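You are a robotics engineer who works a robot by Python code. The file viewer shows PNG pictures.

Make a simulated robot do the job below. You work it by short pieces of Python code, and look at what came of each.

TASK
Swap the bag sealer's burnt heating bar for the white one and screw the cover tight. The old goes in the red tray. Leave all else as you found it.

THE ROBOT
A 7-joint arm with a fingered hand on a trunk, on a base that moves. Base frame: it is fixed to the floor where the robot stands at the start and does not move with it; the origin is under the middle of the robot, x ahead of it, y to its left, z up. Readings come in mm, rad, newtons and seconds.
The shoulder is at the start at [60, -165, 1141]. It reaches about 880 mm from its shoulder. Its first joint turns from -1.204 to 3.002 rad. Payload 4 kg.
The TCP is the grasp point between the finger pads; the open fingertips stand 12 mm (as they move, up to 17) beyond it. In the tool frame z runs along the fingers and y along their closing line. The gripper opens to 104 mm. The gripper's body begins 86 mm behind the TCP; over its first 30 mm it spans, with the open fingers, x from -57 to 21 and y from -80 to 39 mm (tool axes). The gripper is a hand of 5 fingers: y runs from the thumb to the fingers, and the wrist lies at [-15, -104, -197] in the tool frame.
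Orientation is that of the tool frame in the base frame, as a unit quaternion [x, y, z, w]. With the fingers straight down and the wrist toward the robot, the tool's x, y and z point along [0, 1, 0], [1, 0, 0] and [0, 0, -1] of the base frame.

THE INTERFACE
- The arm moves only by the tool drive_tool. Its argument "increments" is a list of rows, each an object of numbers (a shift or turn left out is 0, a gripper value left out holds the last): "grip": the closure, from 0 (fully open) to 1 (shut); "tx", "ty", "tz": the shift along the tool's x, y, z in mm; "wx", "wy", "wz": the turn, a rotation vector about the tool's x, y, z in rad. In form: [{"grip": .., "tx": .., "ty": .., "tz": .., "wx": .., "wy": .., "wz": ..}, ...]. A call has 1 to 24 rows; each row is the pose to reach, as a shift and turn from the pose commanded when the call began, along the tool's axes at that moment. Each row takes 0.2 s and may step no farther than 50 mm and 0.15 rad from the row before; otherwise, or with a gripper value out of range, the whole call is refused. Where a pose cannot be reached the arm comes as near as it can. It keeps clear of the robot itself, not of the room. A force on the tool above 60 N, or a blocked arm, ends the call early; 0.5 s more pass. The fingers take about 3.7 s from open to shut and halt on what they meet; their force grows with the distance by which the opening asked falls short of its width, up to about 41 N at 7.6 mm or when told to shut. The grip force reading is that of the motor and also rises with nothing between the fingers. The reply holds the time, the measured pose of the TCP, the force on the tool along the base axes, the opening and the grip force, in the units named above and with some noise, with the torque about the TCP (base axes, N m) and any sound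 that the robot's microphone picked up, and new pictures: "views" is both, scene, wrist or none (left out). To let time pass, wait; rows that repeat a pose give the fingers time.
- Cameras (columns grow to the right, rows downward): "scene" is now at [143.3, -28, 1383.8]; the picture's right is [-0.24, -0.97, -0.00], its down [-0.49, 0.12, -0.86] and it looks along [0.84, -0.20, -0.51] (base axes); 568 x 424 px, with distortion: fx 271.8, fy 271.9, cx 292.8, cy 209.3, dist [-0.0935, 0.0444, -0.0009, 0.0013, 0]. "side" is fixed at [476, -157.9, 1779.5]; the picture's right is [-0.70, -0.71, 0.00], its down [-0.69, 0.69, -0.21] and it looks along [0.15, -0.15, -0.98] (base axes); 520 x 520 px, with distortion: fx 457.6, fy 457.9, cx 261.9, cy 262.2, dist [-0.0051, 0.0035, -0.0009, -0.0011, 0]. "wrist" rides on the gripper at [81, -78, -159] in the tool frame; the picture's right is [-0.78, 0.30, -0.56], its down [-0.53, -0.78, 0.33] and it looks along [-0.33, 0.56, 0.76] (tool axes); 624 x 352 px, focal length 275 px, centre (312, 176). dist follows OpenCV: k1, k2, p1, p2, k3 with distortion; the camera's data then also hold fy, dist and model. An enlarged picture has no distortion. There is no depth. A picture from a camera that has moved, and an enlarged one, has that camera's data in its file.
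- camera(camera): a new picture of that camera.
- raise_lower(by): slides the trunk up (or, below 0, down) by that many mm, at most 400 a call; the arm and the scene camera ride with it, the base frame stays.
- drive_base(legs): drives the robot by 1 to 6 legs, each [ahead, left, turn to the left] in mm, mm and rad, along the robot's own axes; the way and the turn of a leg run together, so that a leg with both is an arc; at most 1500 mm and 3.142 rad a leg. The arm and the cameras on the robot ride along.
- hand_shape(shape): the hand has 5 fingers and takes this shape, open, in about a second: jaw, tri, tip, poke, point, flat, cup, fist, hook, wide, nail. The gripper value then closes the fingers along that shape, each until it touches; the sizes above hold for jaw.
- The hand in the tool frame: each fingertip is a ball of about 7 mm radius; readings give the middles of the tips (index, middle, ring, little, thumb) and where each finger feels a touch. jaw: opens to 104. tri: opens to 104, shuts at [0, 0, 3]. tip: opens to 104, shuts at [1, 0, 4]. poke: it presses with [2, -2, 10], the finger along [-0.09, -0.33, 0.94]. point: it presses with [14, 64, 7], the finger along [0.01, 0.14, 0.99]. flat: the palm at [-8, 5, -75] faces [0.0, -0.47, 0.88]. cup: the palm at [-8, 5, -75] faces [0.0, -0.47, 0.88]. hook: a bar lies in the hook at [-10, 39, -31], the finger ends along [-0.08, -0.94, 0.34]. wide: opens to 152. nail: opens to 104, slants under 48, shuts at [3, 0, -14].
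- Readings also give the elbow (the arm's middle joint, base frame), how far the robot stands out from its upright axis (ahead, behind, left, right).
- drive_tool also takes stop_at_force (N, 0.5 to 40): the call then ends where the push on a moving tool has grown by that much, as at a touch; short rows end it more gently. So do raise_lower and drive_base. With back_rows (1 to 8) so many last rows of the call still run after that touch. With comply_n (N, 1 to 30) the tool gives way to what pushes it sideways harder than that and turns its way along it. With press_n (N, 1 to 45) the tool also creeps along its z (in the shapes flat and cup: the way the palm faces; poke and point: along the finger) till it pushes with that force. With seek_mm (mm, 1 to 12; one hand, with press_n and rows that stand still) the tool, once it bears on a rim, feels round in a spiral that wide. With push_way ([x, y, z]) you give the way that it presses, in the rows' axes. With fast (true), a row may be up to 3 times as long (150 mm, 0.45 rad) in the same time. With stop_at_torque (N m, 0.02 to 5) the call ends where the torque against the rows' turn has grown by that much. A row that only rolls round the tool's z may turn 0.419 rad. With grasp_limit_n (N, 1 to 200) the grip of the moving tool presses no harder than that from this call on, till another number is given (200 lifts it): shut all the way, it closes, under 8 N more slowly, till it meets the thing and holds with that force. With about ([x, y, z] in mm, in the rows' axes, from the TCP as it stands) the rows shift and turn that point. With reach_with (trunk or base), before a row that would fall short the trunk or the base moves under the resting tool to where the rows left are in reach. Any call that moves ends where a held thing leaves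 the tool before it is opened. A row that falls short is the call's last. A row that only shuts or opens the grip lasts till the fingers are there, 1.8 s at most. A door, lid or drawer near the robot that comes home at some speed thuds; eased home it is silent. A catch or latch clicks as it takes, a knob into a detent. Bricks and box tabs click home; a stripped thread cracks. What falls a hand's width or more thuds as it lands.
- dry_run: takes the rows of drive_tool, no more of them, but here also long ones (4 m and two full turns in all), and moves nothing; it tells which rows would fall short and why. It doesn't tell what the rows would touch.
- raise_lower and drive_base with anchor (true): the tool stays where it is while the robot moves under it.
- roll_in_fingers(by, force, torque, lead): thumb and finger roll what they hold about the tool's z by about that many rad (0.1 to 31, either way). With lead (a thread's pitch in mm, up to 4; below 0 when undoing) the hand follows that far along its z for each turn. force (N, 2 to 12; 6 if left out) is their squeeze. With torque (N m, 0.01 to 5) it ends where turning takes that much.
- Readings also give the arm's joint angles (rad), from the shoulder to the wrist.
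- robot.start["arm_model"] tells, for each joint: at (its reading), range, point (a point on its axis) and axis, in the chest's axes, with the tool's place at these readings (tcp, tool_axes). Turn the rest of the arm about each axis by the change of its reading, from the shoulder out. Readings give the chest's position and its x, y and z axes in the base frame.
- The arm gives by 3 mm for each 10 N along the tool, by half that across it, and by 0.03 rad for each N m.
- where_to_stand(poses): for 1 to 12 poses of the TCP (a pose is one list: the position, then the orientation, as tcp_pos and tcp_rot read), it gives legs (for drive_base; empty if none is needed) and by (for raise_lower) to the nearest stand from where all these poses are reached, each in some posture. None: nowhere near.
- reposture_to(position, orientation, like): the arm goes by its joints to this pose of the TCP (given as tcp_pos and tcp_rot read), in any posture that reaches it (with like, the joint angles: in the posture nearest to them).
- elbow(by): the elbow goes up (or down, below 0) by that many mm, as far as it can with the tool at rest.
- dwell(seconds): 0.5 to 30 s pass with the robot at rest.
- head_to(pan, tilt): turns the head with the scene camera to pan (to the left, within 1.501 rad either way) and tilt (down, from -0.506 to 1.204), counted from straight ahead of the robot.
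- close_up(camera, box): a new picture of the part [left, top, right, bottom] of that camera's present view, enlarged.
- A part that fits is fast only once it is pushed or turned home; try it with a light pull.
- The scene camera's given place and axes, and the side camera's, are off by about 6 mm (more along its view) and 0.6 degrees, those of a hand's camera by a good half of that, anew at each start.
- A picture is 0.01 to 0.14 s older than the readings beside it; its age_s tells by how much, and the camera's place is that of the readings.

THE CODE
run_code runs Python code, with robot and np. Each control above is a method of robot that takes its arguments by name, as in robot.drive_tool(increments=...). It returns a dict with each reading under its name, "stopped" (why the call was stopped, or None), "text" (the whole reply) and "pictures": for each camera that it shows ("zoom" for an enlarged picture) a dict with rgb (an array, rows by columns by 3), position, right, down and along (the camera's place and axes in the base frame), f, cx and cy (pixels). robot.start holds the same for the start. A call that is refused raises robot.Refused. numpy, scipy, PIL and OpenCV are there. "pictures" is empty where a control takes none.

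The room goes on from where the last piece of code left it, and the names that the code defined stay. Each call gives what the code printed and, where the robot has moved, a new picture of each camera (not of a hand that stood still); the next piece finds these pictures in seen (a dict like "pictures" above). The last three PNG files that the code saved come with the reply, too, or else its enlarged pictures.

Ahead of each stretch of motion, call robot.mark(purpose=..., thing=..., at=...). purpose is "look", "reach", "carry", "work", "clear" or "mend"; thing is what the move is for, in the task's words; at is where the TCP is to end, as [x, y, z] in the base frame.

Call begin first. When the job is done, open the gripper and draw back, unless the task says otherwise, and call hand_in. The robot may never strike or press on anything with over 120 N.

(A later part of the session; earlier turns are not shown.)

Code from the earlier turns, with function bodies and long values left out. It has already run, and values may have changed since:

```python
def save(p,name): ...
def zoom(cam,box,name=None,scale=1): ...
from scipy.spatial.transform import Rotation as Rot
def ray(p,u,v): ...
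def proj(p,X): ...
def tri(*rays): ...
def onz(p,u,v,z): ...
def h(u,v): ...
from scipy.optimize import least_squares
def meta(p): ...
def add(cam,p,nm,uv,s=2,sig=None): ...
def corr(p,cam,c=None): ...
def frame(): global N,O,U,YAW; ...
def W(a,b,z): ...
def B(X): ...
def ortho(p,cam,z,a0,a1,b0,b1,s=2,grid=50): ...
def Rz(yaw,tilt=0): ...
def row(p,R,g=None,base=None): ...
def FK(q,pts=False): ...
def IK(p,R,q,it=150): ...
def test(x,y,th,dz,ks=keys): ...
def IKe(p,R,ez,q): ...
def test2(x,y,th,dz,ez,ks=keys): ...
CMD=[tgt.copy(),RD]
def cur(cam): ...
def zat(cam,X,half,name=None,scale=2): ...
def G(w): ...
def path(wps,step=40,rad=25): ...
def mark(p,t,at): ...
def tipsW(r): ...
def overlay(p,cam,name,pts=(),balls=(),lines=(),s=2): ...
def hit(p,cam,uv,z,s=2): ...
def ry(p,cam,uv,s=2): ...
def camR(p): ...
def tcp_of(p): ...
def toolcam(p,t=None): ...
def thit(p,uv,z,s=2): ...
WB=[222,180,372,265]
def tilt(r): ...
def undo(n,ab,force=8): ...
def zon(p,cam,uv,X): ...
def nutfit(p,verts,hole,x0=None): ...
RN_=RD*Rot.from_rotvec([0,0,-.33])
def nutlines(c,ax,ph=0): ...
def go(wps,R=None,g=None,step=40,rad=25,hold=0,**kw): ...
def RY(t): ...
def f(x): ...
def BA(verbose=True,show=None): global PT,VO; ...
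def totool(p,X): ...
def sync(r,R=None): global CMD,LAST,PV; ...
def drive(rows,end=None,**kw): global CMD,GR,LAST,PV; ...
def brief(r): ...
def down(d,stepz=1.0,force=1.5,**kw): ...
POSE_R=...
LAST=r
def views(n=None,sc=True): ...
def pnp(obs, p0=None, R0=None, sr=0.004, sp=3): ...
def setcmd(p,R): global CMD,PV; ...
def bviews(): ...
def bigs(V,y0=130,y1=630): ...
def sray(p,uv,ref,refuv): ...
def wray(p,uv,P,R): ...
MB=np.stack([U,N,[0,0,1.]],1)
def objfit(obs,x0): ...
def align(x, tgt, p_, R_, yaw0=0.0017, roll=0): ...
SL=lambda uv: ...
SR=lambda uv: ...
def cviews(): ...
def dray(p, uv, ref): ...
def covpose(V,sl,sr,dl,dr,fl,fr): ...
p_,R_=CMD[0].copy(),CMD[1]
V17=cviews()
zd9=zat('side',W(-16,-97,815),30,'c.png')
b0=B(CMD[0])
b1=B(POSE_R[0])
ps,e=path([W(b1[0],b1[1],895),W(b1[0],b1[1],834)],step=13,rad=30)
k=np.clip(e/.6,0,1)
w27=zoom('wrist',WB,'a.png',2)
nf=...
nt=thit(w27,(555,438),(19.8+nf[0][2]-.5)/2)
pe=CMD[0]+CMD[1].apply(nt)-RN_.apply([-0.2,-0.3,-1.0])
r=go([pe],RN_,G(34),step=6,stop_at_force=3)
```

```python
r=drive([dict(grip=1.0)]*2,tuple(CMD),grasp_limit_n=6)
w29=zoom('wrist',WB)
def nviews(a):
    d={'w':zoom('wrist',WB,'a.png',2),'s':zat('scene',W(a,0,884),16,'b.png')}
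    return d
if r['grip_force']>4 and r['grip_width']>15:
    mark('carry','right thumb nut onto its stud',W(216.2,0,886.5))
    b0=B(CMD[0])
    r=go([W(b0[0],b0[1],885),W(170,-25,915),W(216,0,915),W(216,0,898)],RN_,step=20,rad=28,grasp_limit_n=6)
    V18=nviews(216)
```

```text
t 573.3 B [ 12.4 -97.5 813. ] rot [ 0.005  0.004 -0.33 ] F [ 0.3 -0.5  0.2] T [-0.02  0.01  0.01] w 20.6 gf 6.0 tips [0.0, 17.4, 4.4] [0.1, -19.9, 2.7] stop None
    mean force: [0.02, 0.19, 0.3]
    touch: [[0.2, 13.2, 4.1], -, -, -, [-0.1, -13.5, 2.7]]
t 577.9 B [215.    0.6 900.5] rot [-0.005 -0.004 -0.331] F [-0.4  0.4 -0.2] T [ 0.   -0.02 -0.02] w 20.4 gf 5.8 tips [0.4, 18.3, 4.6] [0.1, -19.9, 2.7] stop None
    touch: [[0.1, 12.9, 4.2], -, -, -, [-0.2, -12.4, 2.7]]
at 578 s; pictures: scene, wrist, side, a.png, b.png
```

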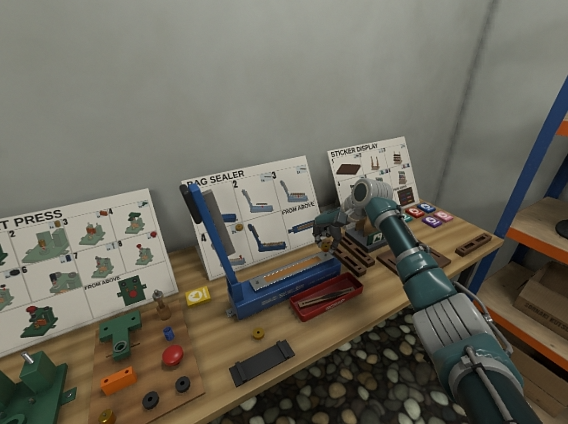

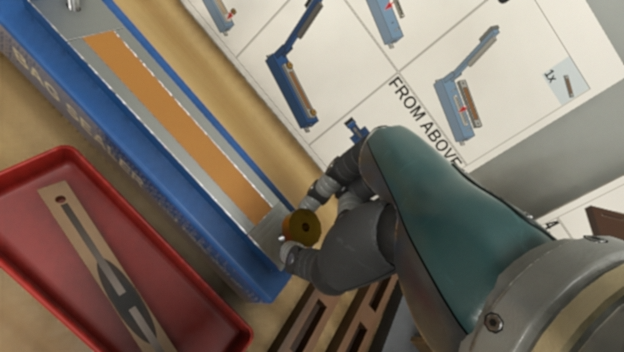

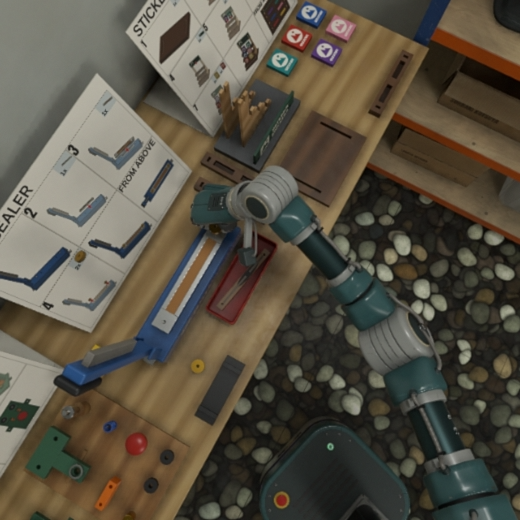

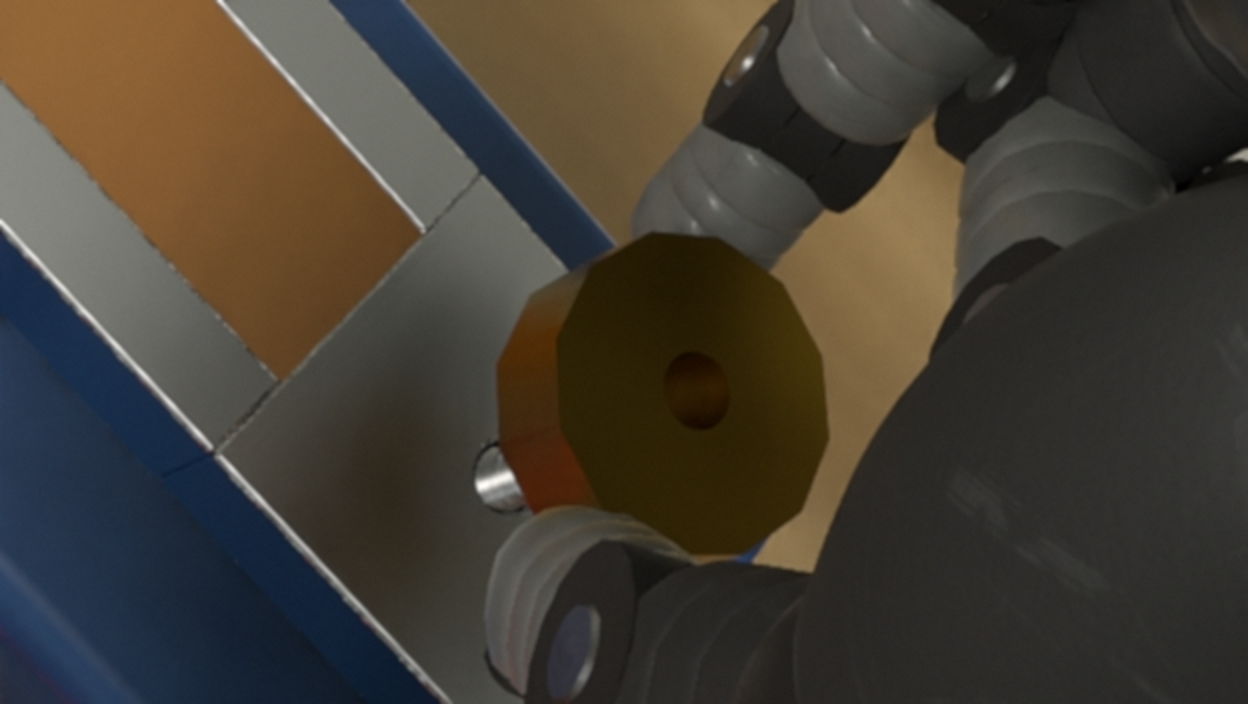

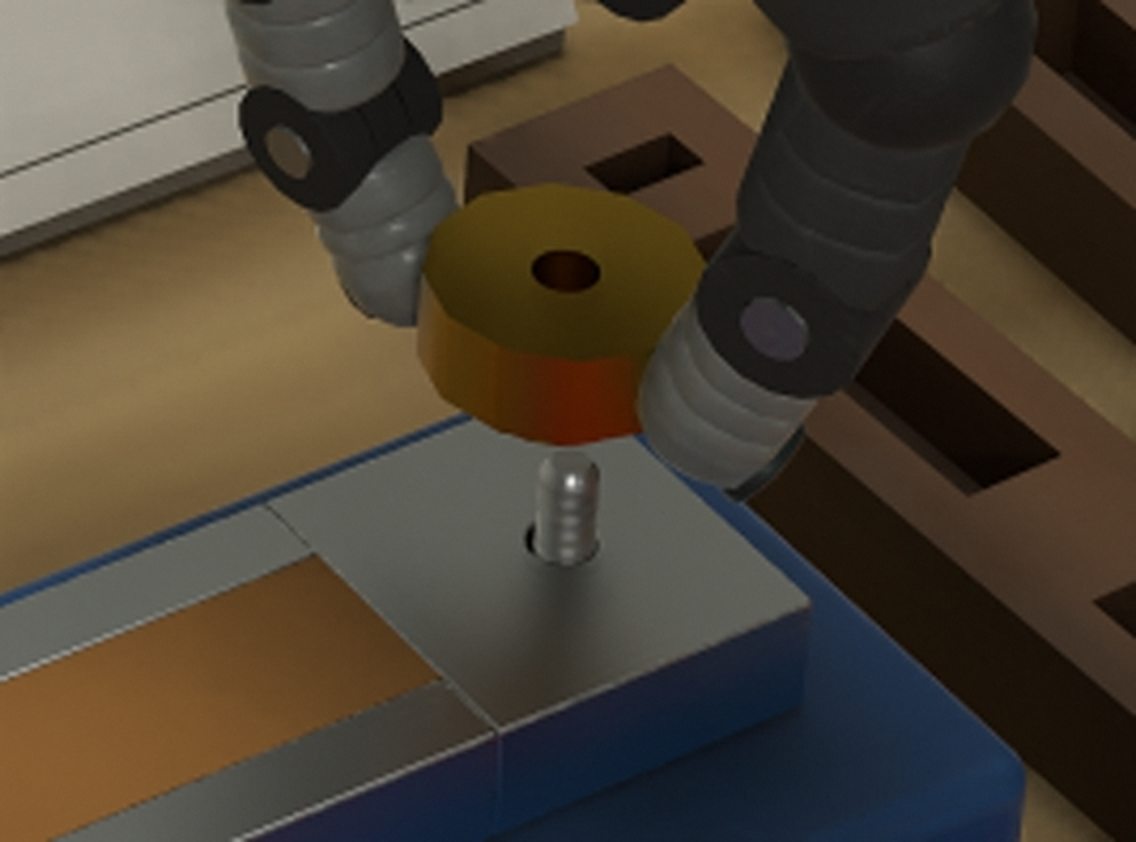

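```python
def dz(p,uv,ref,z):
    o,d=dray(p,uv,ref);return o+d*(z-o[2])/d[2]
cL=dz(V17['dl'],(360+220,315+220),'studL',868);cR=dz(V17['dr'],(920-380,351+220),'studR',868);print(B(cL)-B(PT['studL']),B(cR)-B(PT['studR']))
dR_=cR-PT['studR'];dR_[2]=0;dL_=cL-PT['studL'];dL_[2]=0
V=V18
p_,R_=pnp([(V['w'],(481,172),PT['seamRb']+dR_),(V['w'],(215,454),PT['seamRf']+dR_),(V['w'],(505,477),cR)],p0=(CMD[0]+np.array(LAST['tcp_pos']))/2,R0=Rot.from_quat(LAST['tcp_rot']),sr=.002,sp=1.0)
nf=nutfit(V['w'],[(650,231),(719,236),(781,280),(823,353),(829,435),(803,509),(746,553),(605,510),(560,433),(556,345),(587,270)][:7]+[(560,433),(556,345),(587,270)],(697,390));print(nf)
X,e=tri(wray(V['w'],(697,390),p_,R_),sray(V['s'],(566,271),'studR',(570,462)));print('top',B(X)-B(PT['studR']),e,'from fit',B(p_+R_.apply(nf[0][:3]))-B(PT['studR']))
def nutaxis(X,obs):
    # obs: (ray, depth along axis) of rim vertices
    def f(t):
        n=np.array([t[0],t[1],-1.]);n=MB@(n/np.linalg.norm(n));r=[]
        for (o,d),dep in obs:
            c=X+n*dep;Y=o+d*((c-o)@n)/(d@n);r.append(np.linalg.norm(Y-c)-t[2])
        return np.array(r)
    s=least_squares(f,[0,0,14.]);return s.x,np.abs(s.fun).max()
ob=[(wray(V['w'],uv,p_,R_),0) for uv in [(650,231),(719,236),(781,280),(823,353),(829,435),(803,509),(746,553),(560,433),(556,345),(587,270)]]+[(wray(V['w'],uv,p_,R_),10) for uv in [(528,297),(497,369),(499,451)]]
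print(nutaxis(X,ob))
```

```text
[  0.056  -0.503 -10.968] [  0.228   0.605 -10.866]
pnp [214.49   1.13 898.87] [-0.005 -0.004 -0.331] maxres 0.2613983244961844
(array([-1.259,  0.363, -1.66 , -0.009,  0.006]), np.float64(0.11111736832016383))
top [-1.188  1.203 23.25 ] [0.03, 0.03] from fit [-0.667  2.169 21.674]
(array([-0.002,  0.008, 13.863]), np.float64(0.13236512082844598))
at 578 s; pictures: none, as the robot has not moved
```

```python
setcmd(p_,R_)
r=go([p_+1.0*U-1.4*N-[0,0,6]],R_,step=2.5,stop_at_force=3,grasp_limit_n=6)
V19=nviews(216)
```

```text
t 579.8 B [216.   -0.2 892.5] rot [-0.005 -0.004 -0.331] F [ 0.4  0.6 -0.6] T [-0.03 -0.02 -0.01] w 20.4 gf 6.2 tips [0.4, 18.3, 4.6] [0.1, -19.9, 2.7] stop None
    touch: [[-0.7, 12.7, 4.3], -, -, -, [-0.3, -13.5, 3.5]]
at 580 s; pictures: scene, wrist, side, a.png, b.png
```

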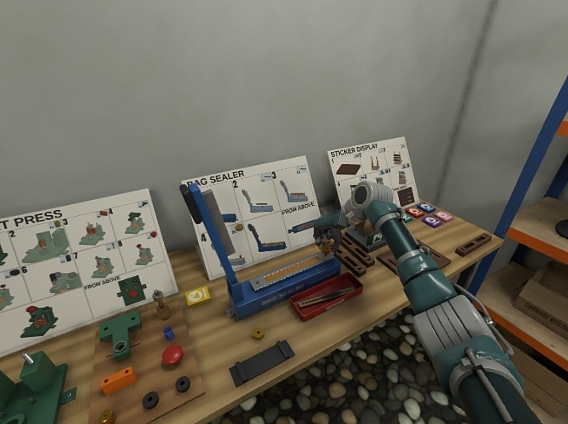

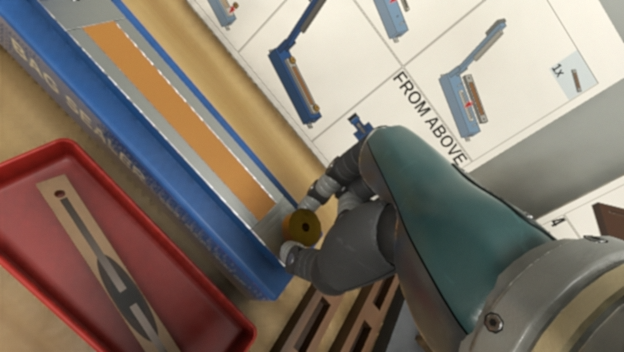

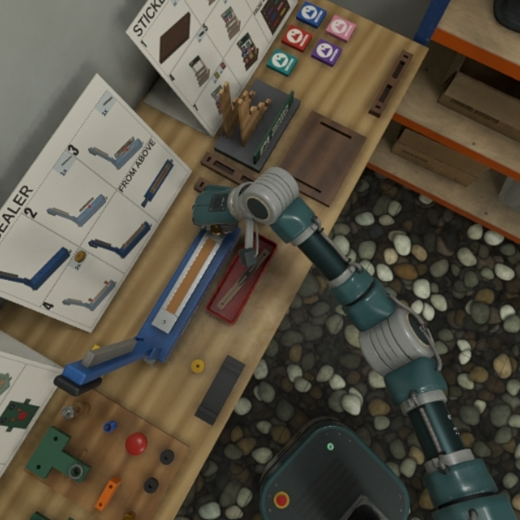

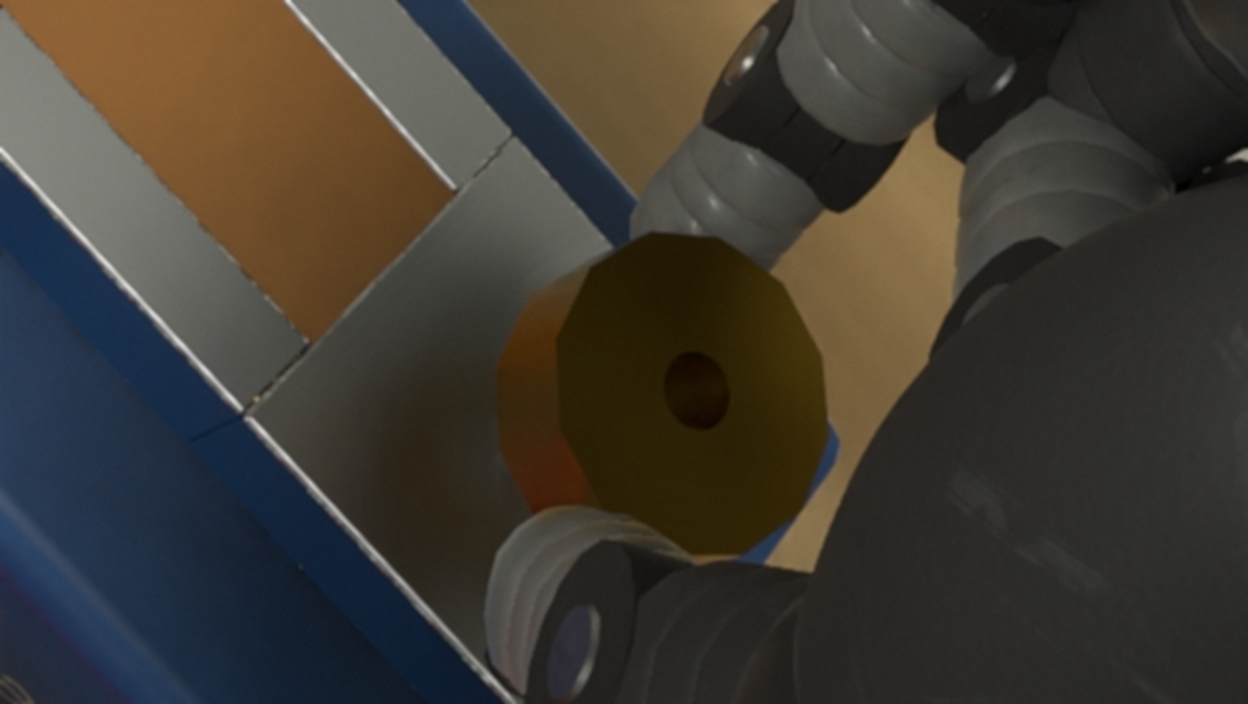

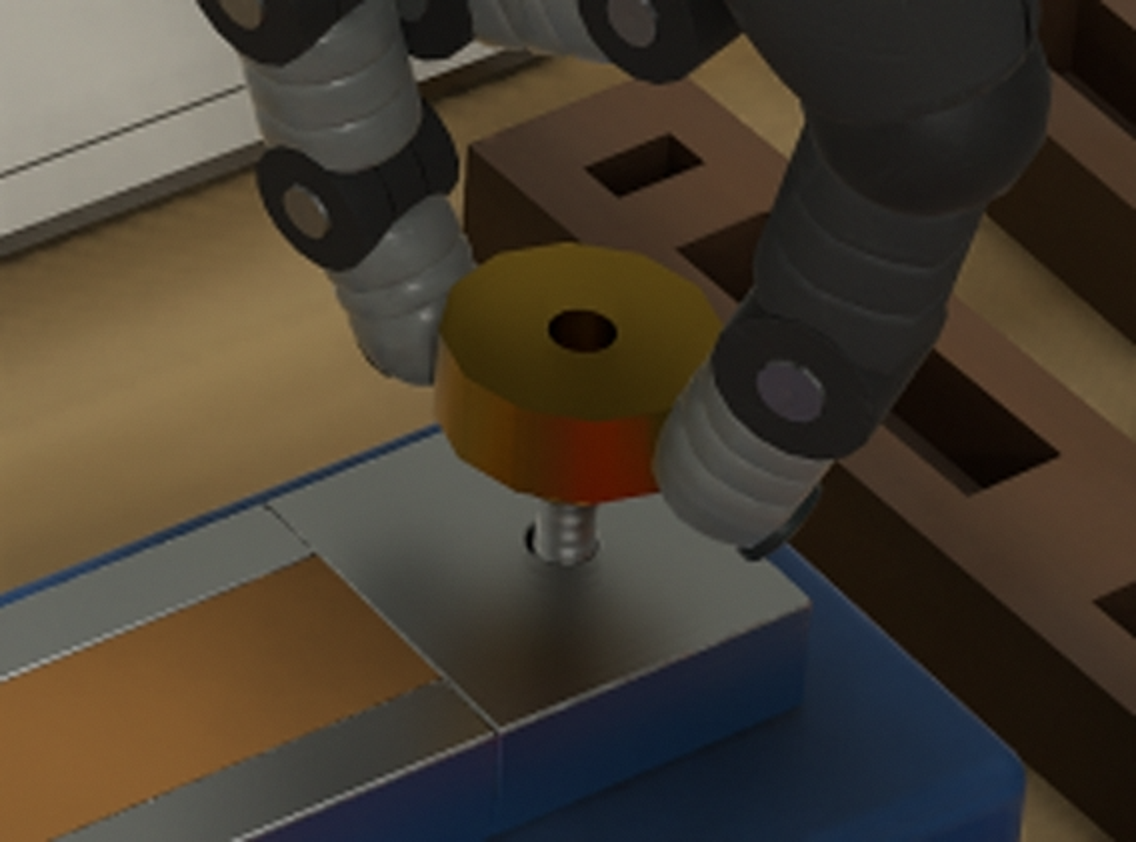

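```python
V=V19
p_,R_=pnp([(V['w'],(514,135),PT['seamRb']+dR_),(V['w'],(244,415),PT['seamRf']+dR_)],p0=CMD[0],R0=R_,sr=.002,sp=1.0)
X,e=tri(wray(V['w'],(697,390),p_,R_),sray(V['s'],(582,331),'studR',(570,462)));er=B(X)-B(PT['studR']);print('top',er,e)
if np.linalg.norm(er[:2])<0.9:
    setcmd(p_,R_)
    ps=[p_-.7*(er[0]*U+er[1]*N)-[0,0,d] for d in np.arange(.8,11.5,.8)]
    r=drive([row(p,R_) for p in ps],(ps[-1],R_),stop_at_force=2.2,grasp_limit_n=6)
    V20=nviews(216)
```

```text
pnp [215.92  -0.45 892.16] [-0.005 -0.004 -0.331] maxres 0.07850419886840143
top [ 0.35  -0.062 16.128] [0.07, 0.07]
t 583.1 B [216.3  -1.5 884.7] rot [-0.005 -0.004 -0.331] F [0.9 1.2 1.9] T [-0.02  0.05  0.  ] w 20.1 gf 6.3 tips [0.4, 18.3, 4.6] [0.6, -18.1, 3.0] stop stopped in row 14: the force on the tool changed by as much as was asked; the commanded pose now lies on the row's line, as far along as the tool got
    touch: [[-0.3, 13.0, 3.9], -, -, -, [0.0, -12.6, 2.3]]
at 583 s; pictures: scene, wrist, side, a.png, b.png
```

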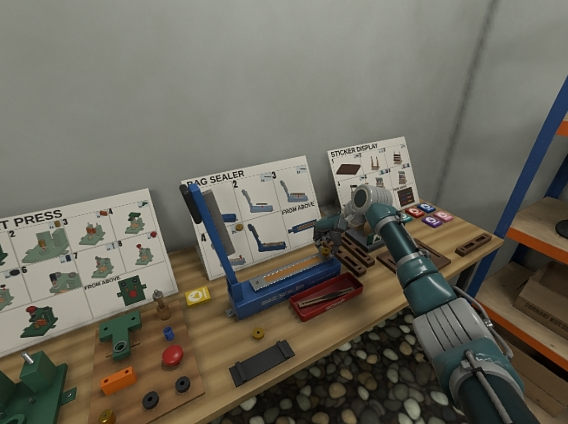

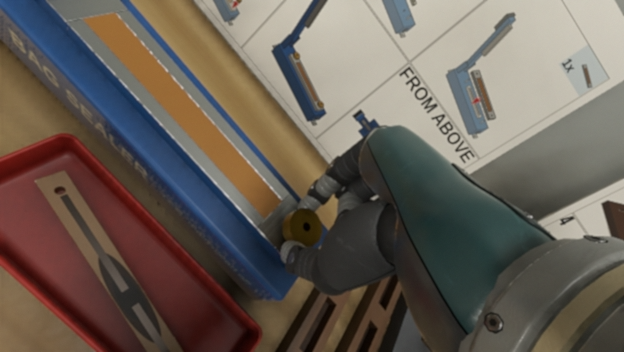

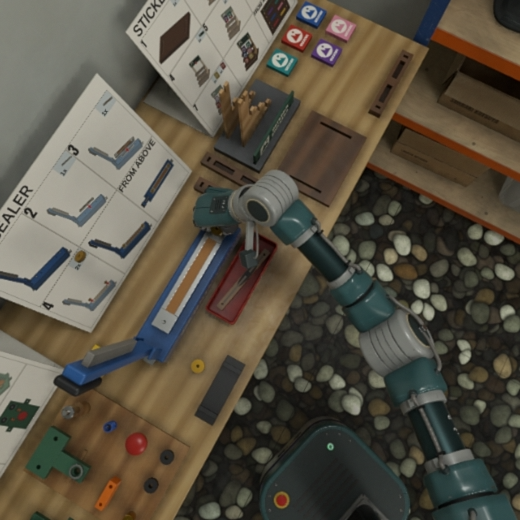

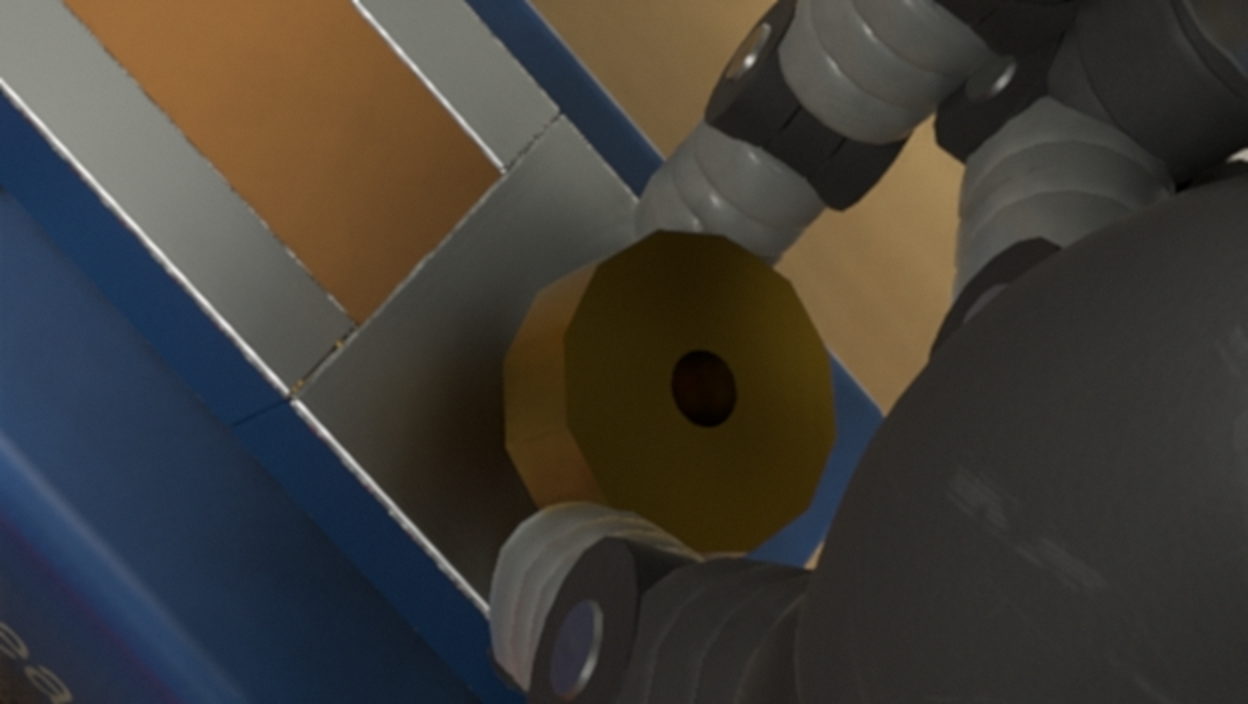

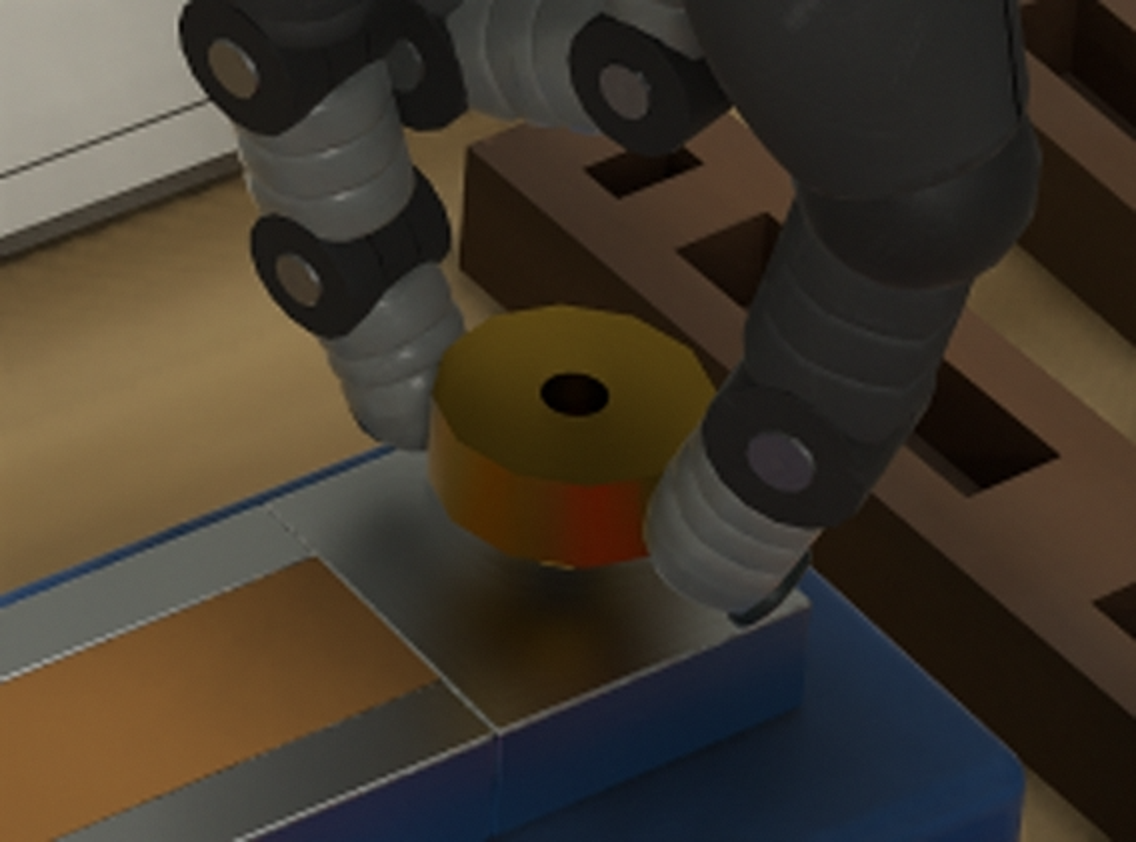

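```python
mark('work','right thumb nut, screw it tight',W(216.2,-.4,882))
def doup(n,ab,force=7,torque=0.15,by=6.28):
    for i in range(n):
        r=robot.roll_in_fingers(by=by,force=force,lead=1.0,torque=torque);brief(r);sync(r)
        print('tilt',tilt(r))
        if r['stopped'] or np.linalg.norm(tilt(r))>0.045 or np.linalg.norm(B(r['tcp_pos'])[:2]-ab)>4.5: break
    return r
r=doup(1,[216,-.4])
V21=nviews(216)
```

```text
t 601.6 B [216.   -1.7 884.2] rot [-0.005 -0.004 -0.331] F [-0.2  0.5  0.2] T [-0.02  0.03 -0.02] w 27.3 gf 0.0 tips [6.5, 20.3, 4.3] [-6.8, -20.5, 3.4] stop None
    fingers rolled: 6.231
    strokes: 9
tilt [0.003 0.006]
at 602 s; pictures: scene, wrist, side, a.png, b.png
```

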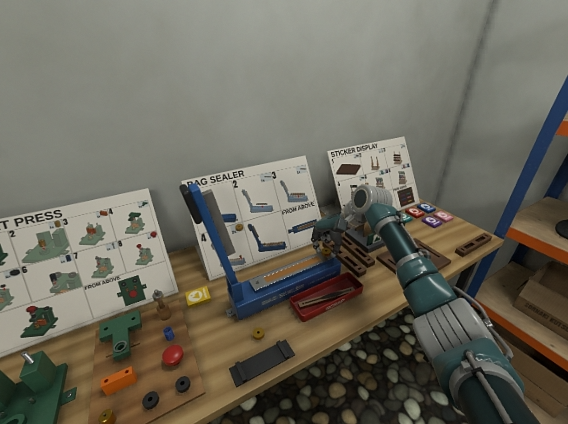

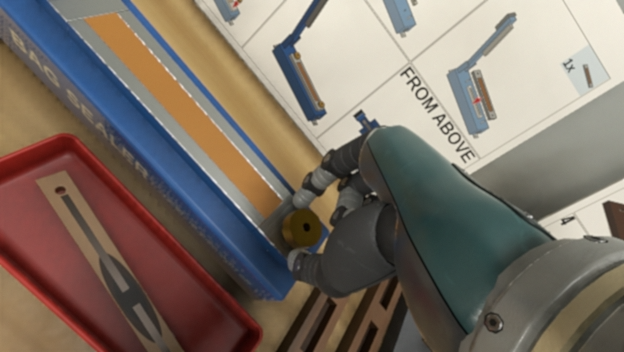

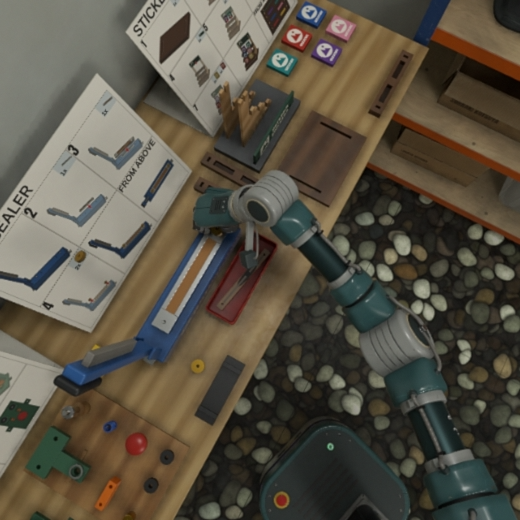

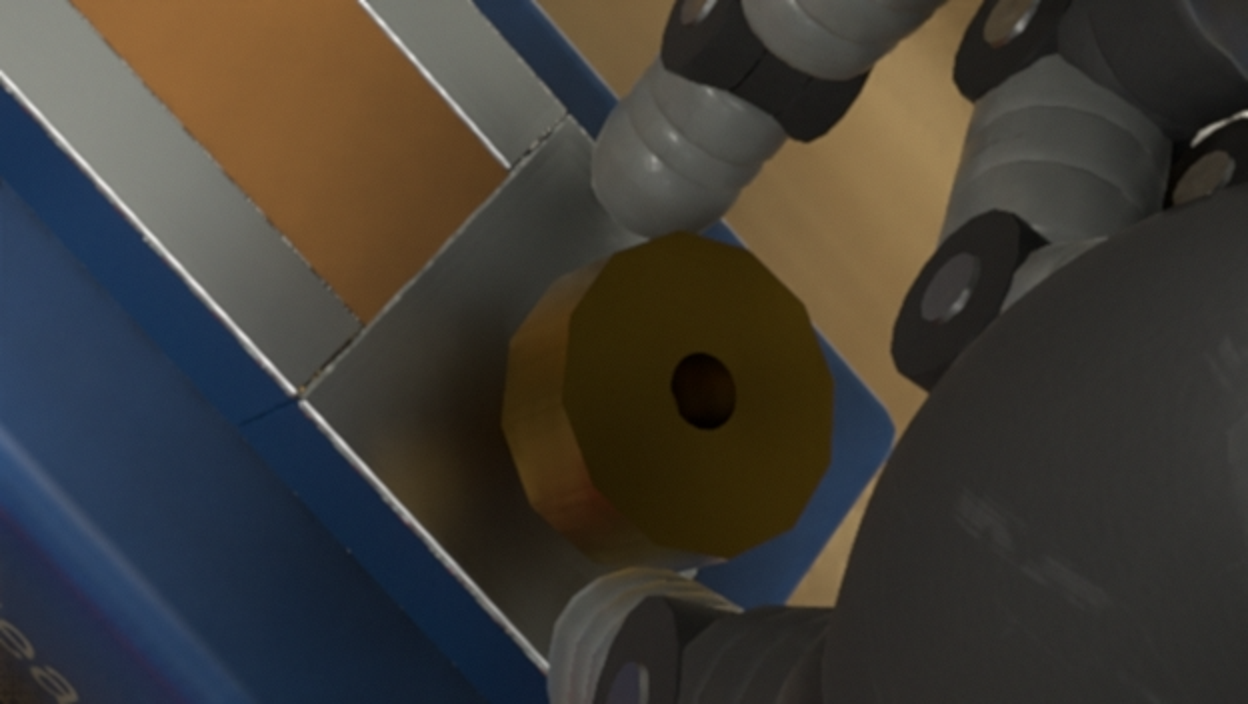

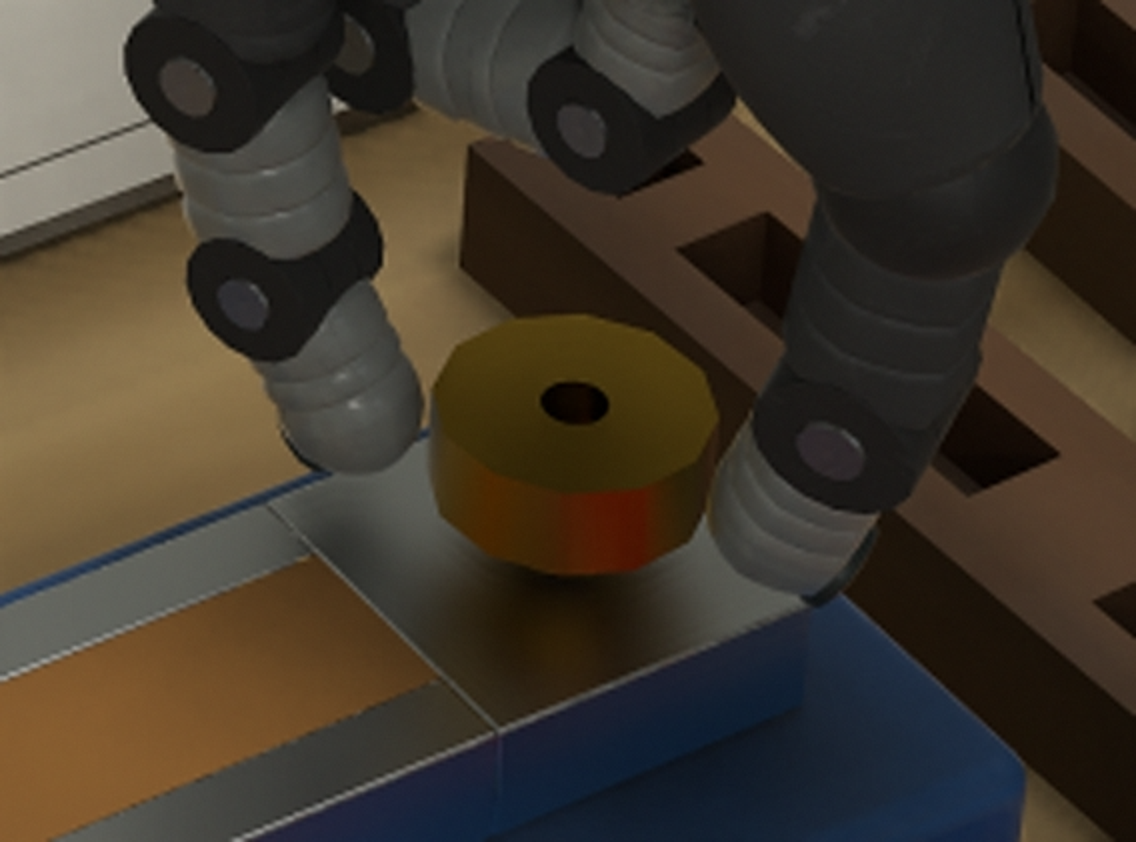

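```python
mark('work','right thumb nut',W(216,-0.4,882))
r=doup(2,[216,-.4])
V=nviews(216)
```

```text
t 622.4 B [215.9  -2.6 881.3] rot [-0.005 -0.004 -0.331] F [ 0.3  0.5 -0.7] T [ 0.02 -0.02 -0.01] w 30.9 gf 0.0 tips [6.4, 22.9, 4.5] [-6.1, -21.9, 3.1] stop None
    mean force: [-1.72, -0.05, 0.55]
    fingers rolled: 6.231
    strokes: 9
tilt [0.003 0.006]
t 645.2 B [216.3  -2.3 882.4] rot [-0.005 -0.004 -0.331] F [-0.  -0.7 -0.3] T [-0.02 -0.02 -0.02] w 26.3 gf 0.1 tips [7.7, 21.6, 5.3] [-6.9, -21.3, 3.7] stop None
    mean force: [-1.08, -0.23, 0.05]
    fingers rolled: 6.283
    strokes: 10
tilt [0.003 0.006]
at 645 s; pictures: scene, wrist, side, a.png, b.png
```

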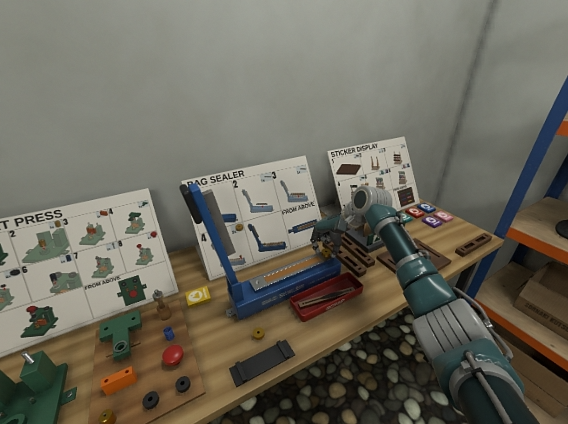

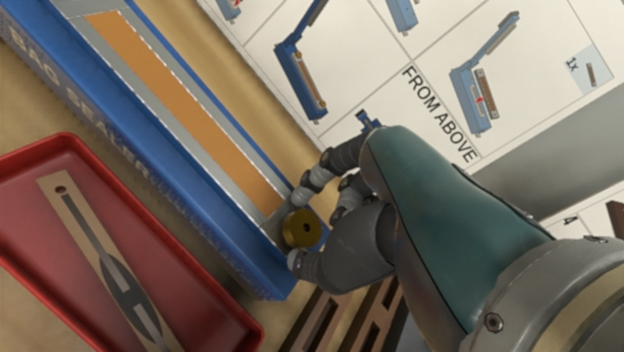

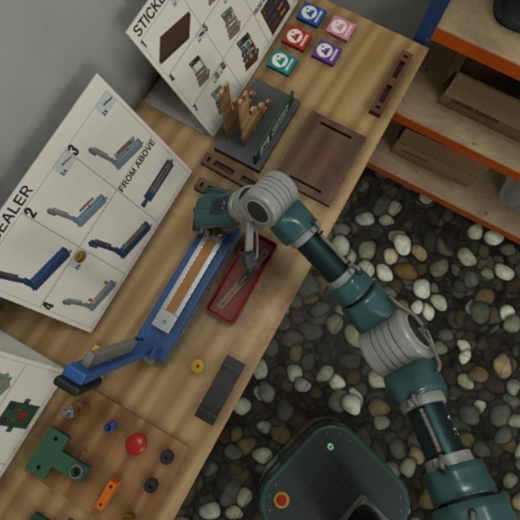

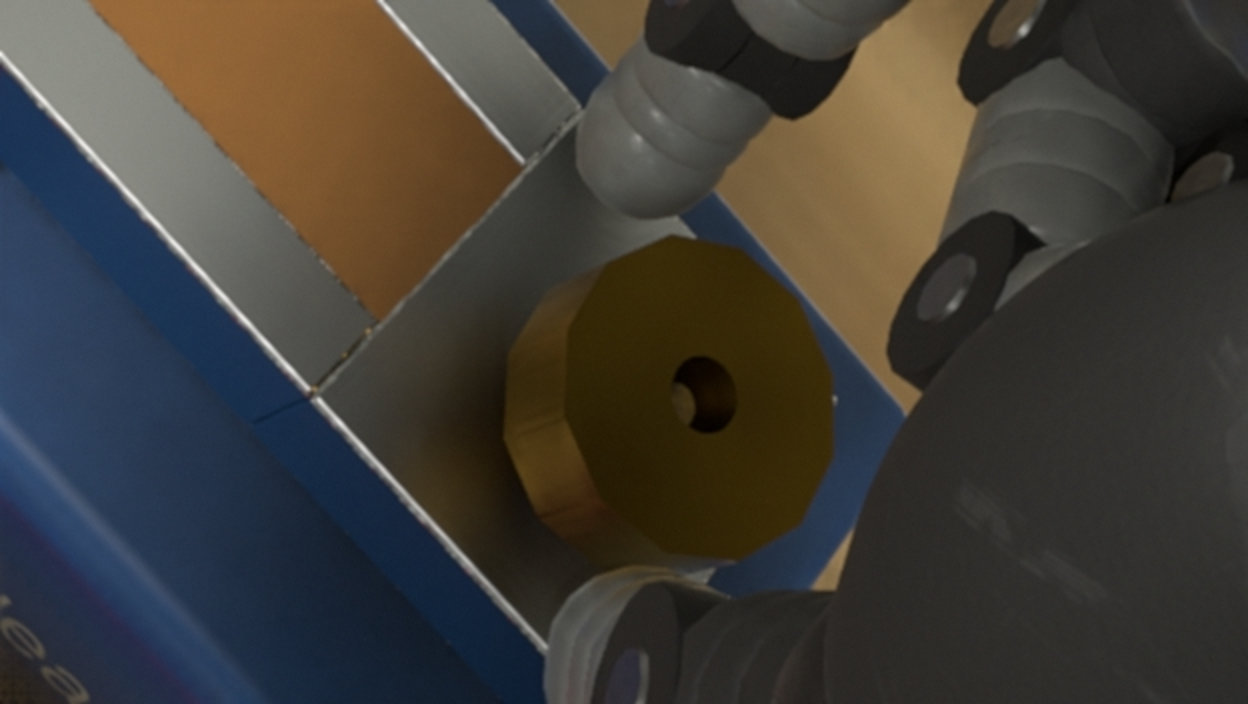

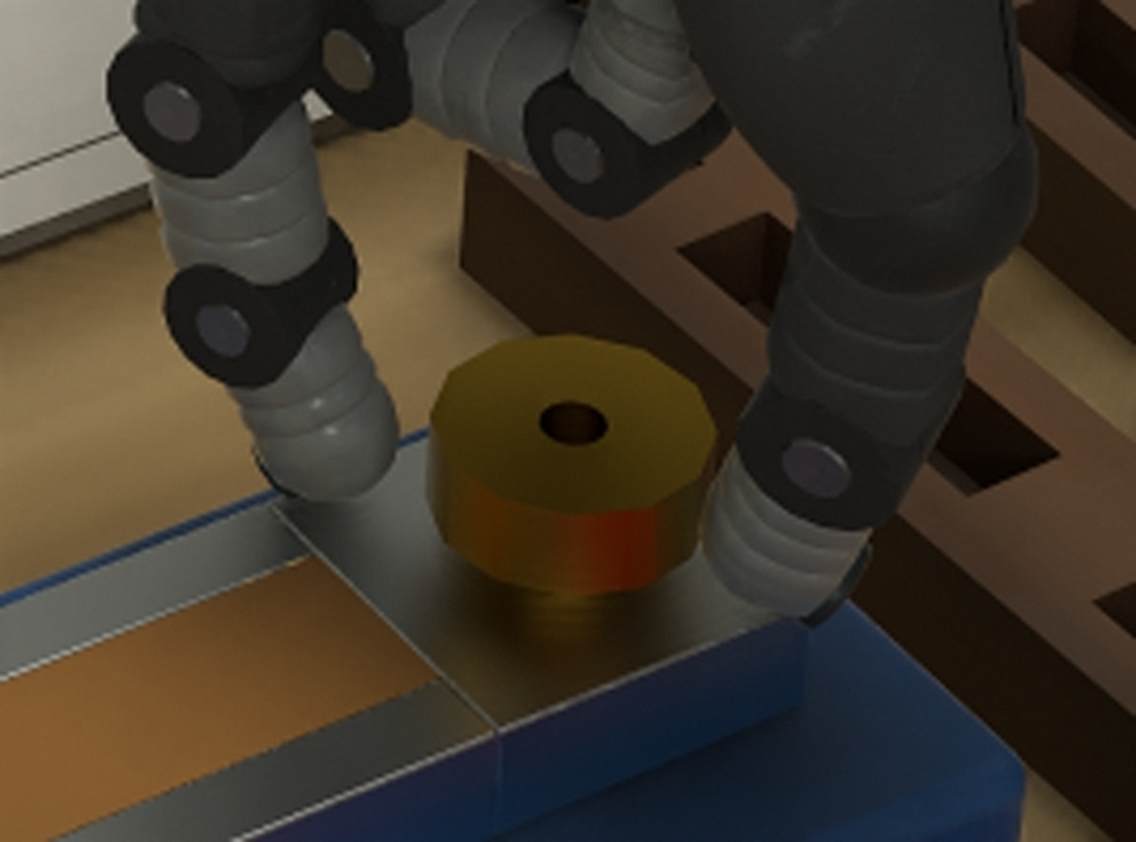

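```python
r=doup(1,[216,-.4])
V=nviews(216)
```

```text
t 673.0 B [215.5   0.4 880.8] rot [-0.003  0.002  0.353] F [ 0.1  0.3 -0.2] T [ 0.    0.   -0.03] w 32.4 gf 0.3 tips [0.9, 21.7, 3.2] [-0.6, -23.1, 2.9] stop the twist at the wrist rose to the torque asked for
    mean force: [0.36, 0.53, -0.19]
    fingers rolled: 3.543
    strokes: 7
tilt [-0.002  0.004]
at 673 s; pictures: scene, wrist, side, a.png, b.png
```

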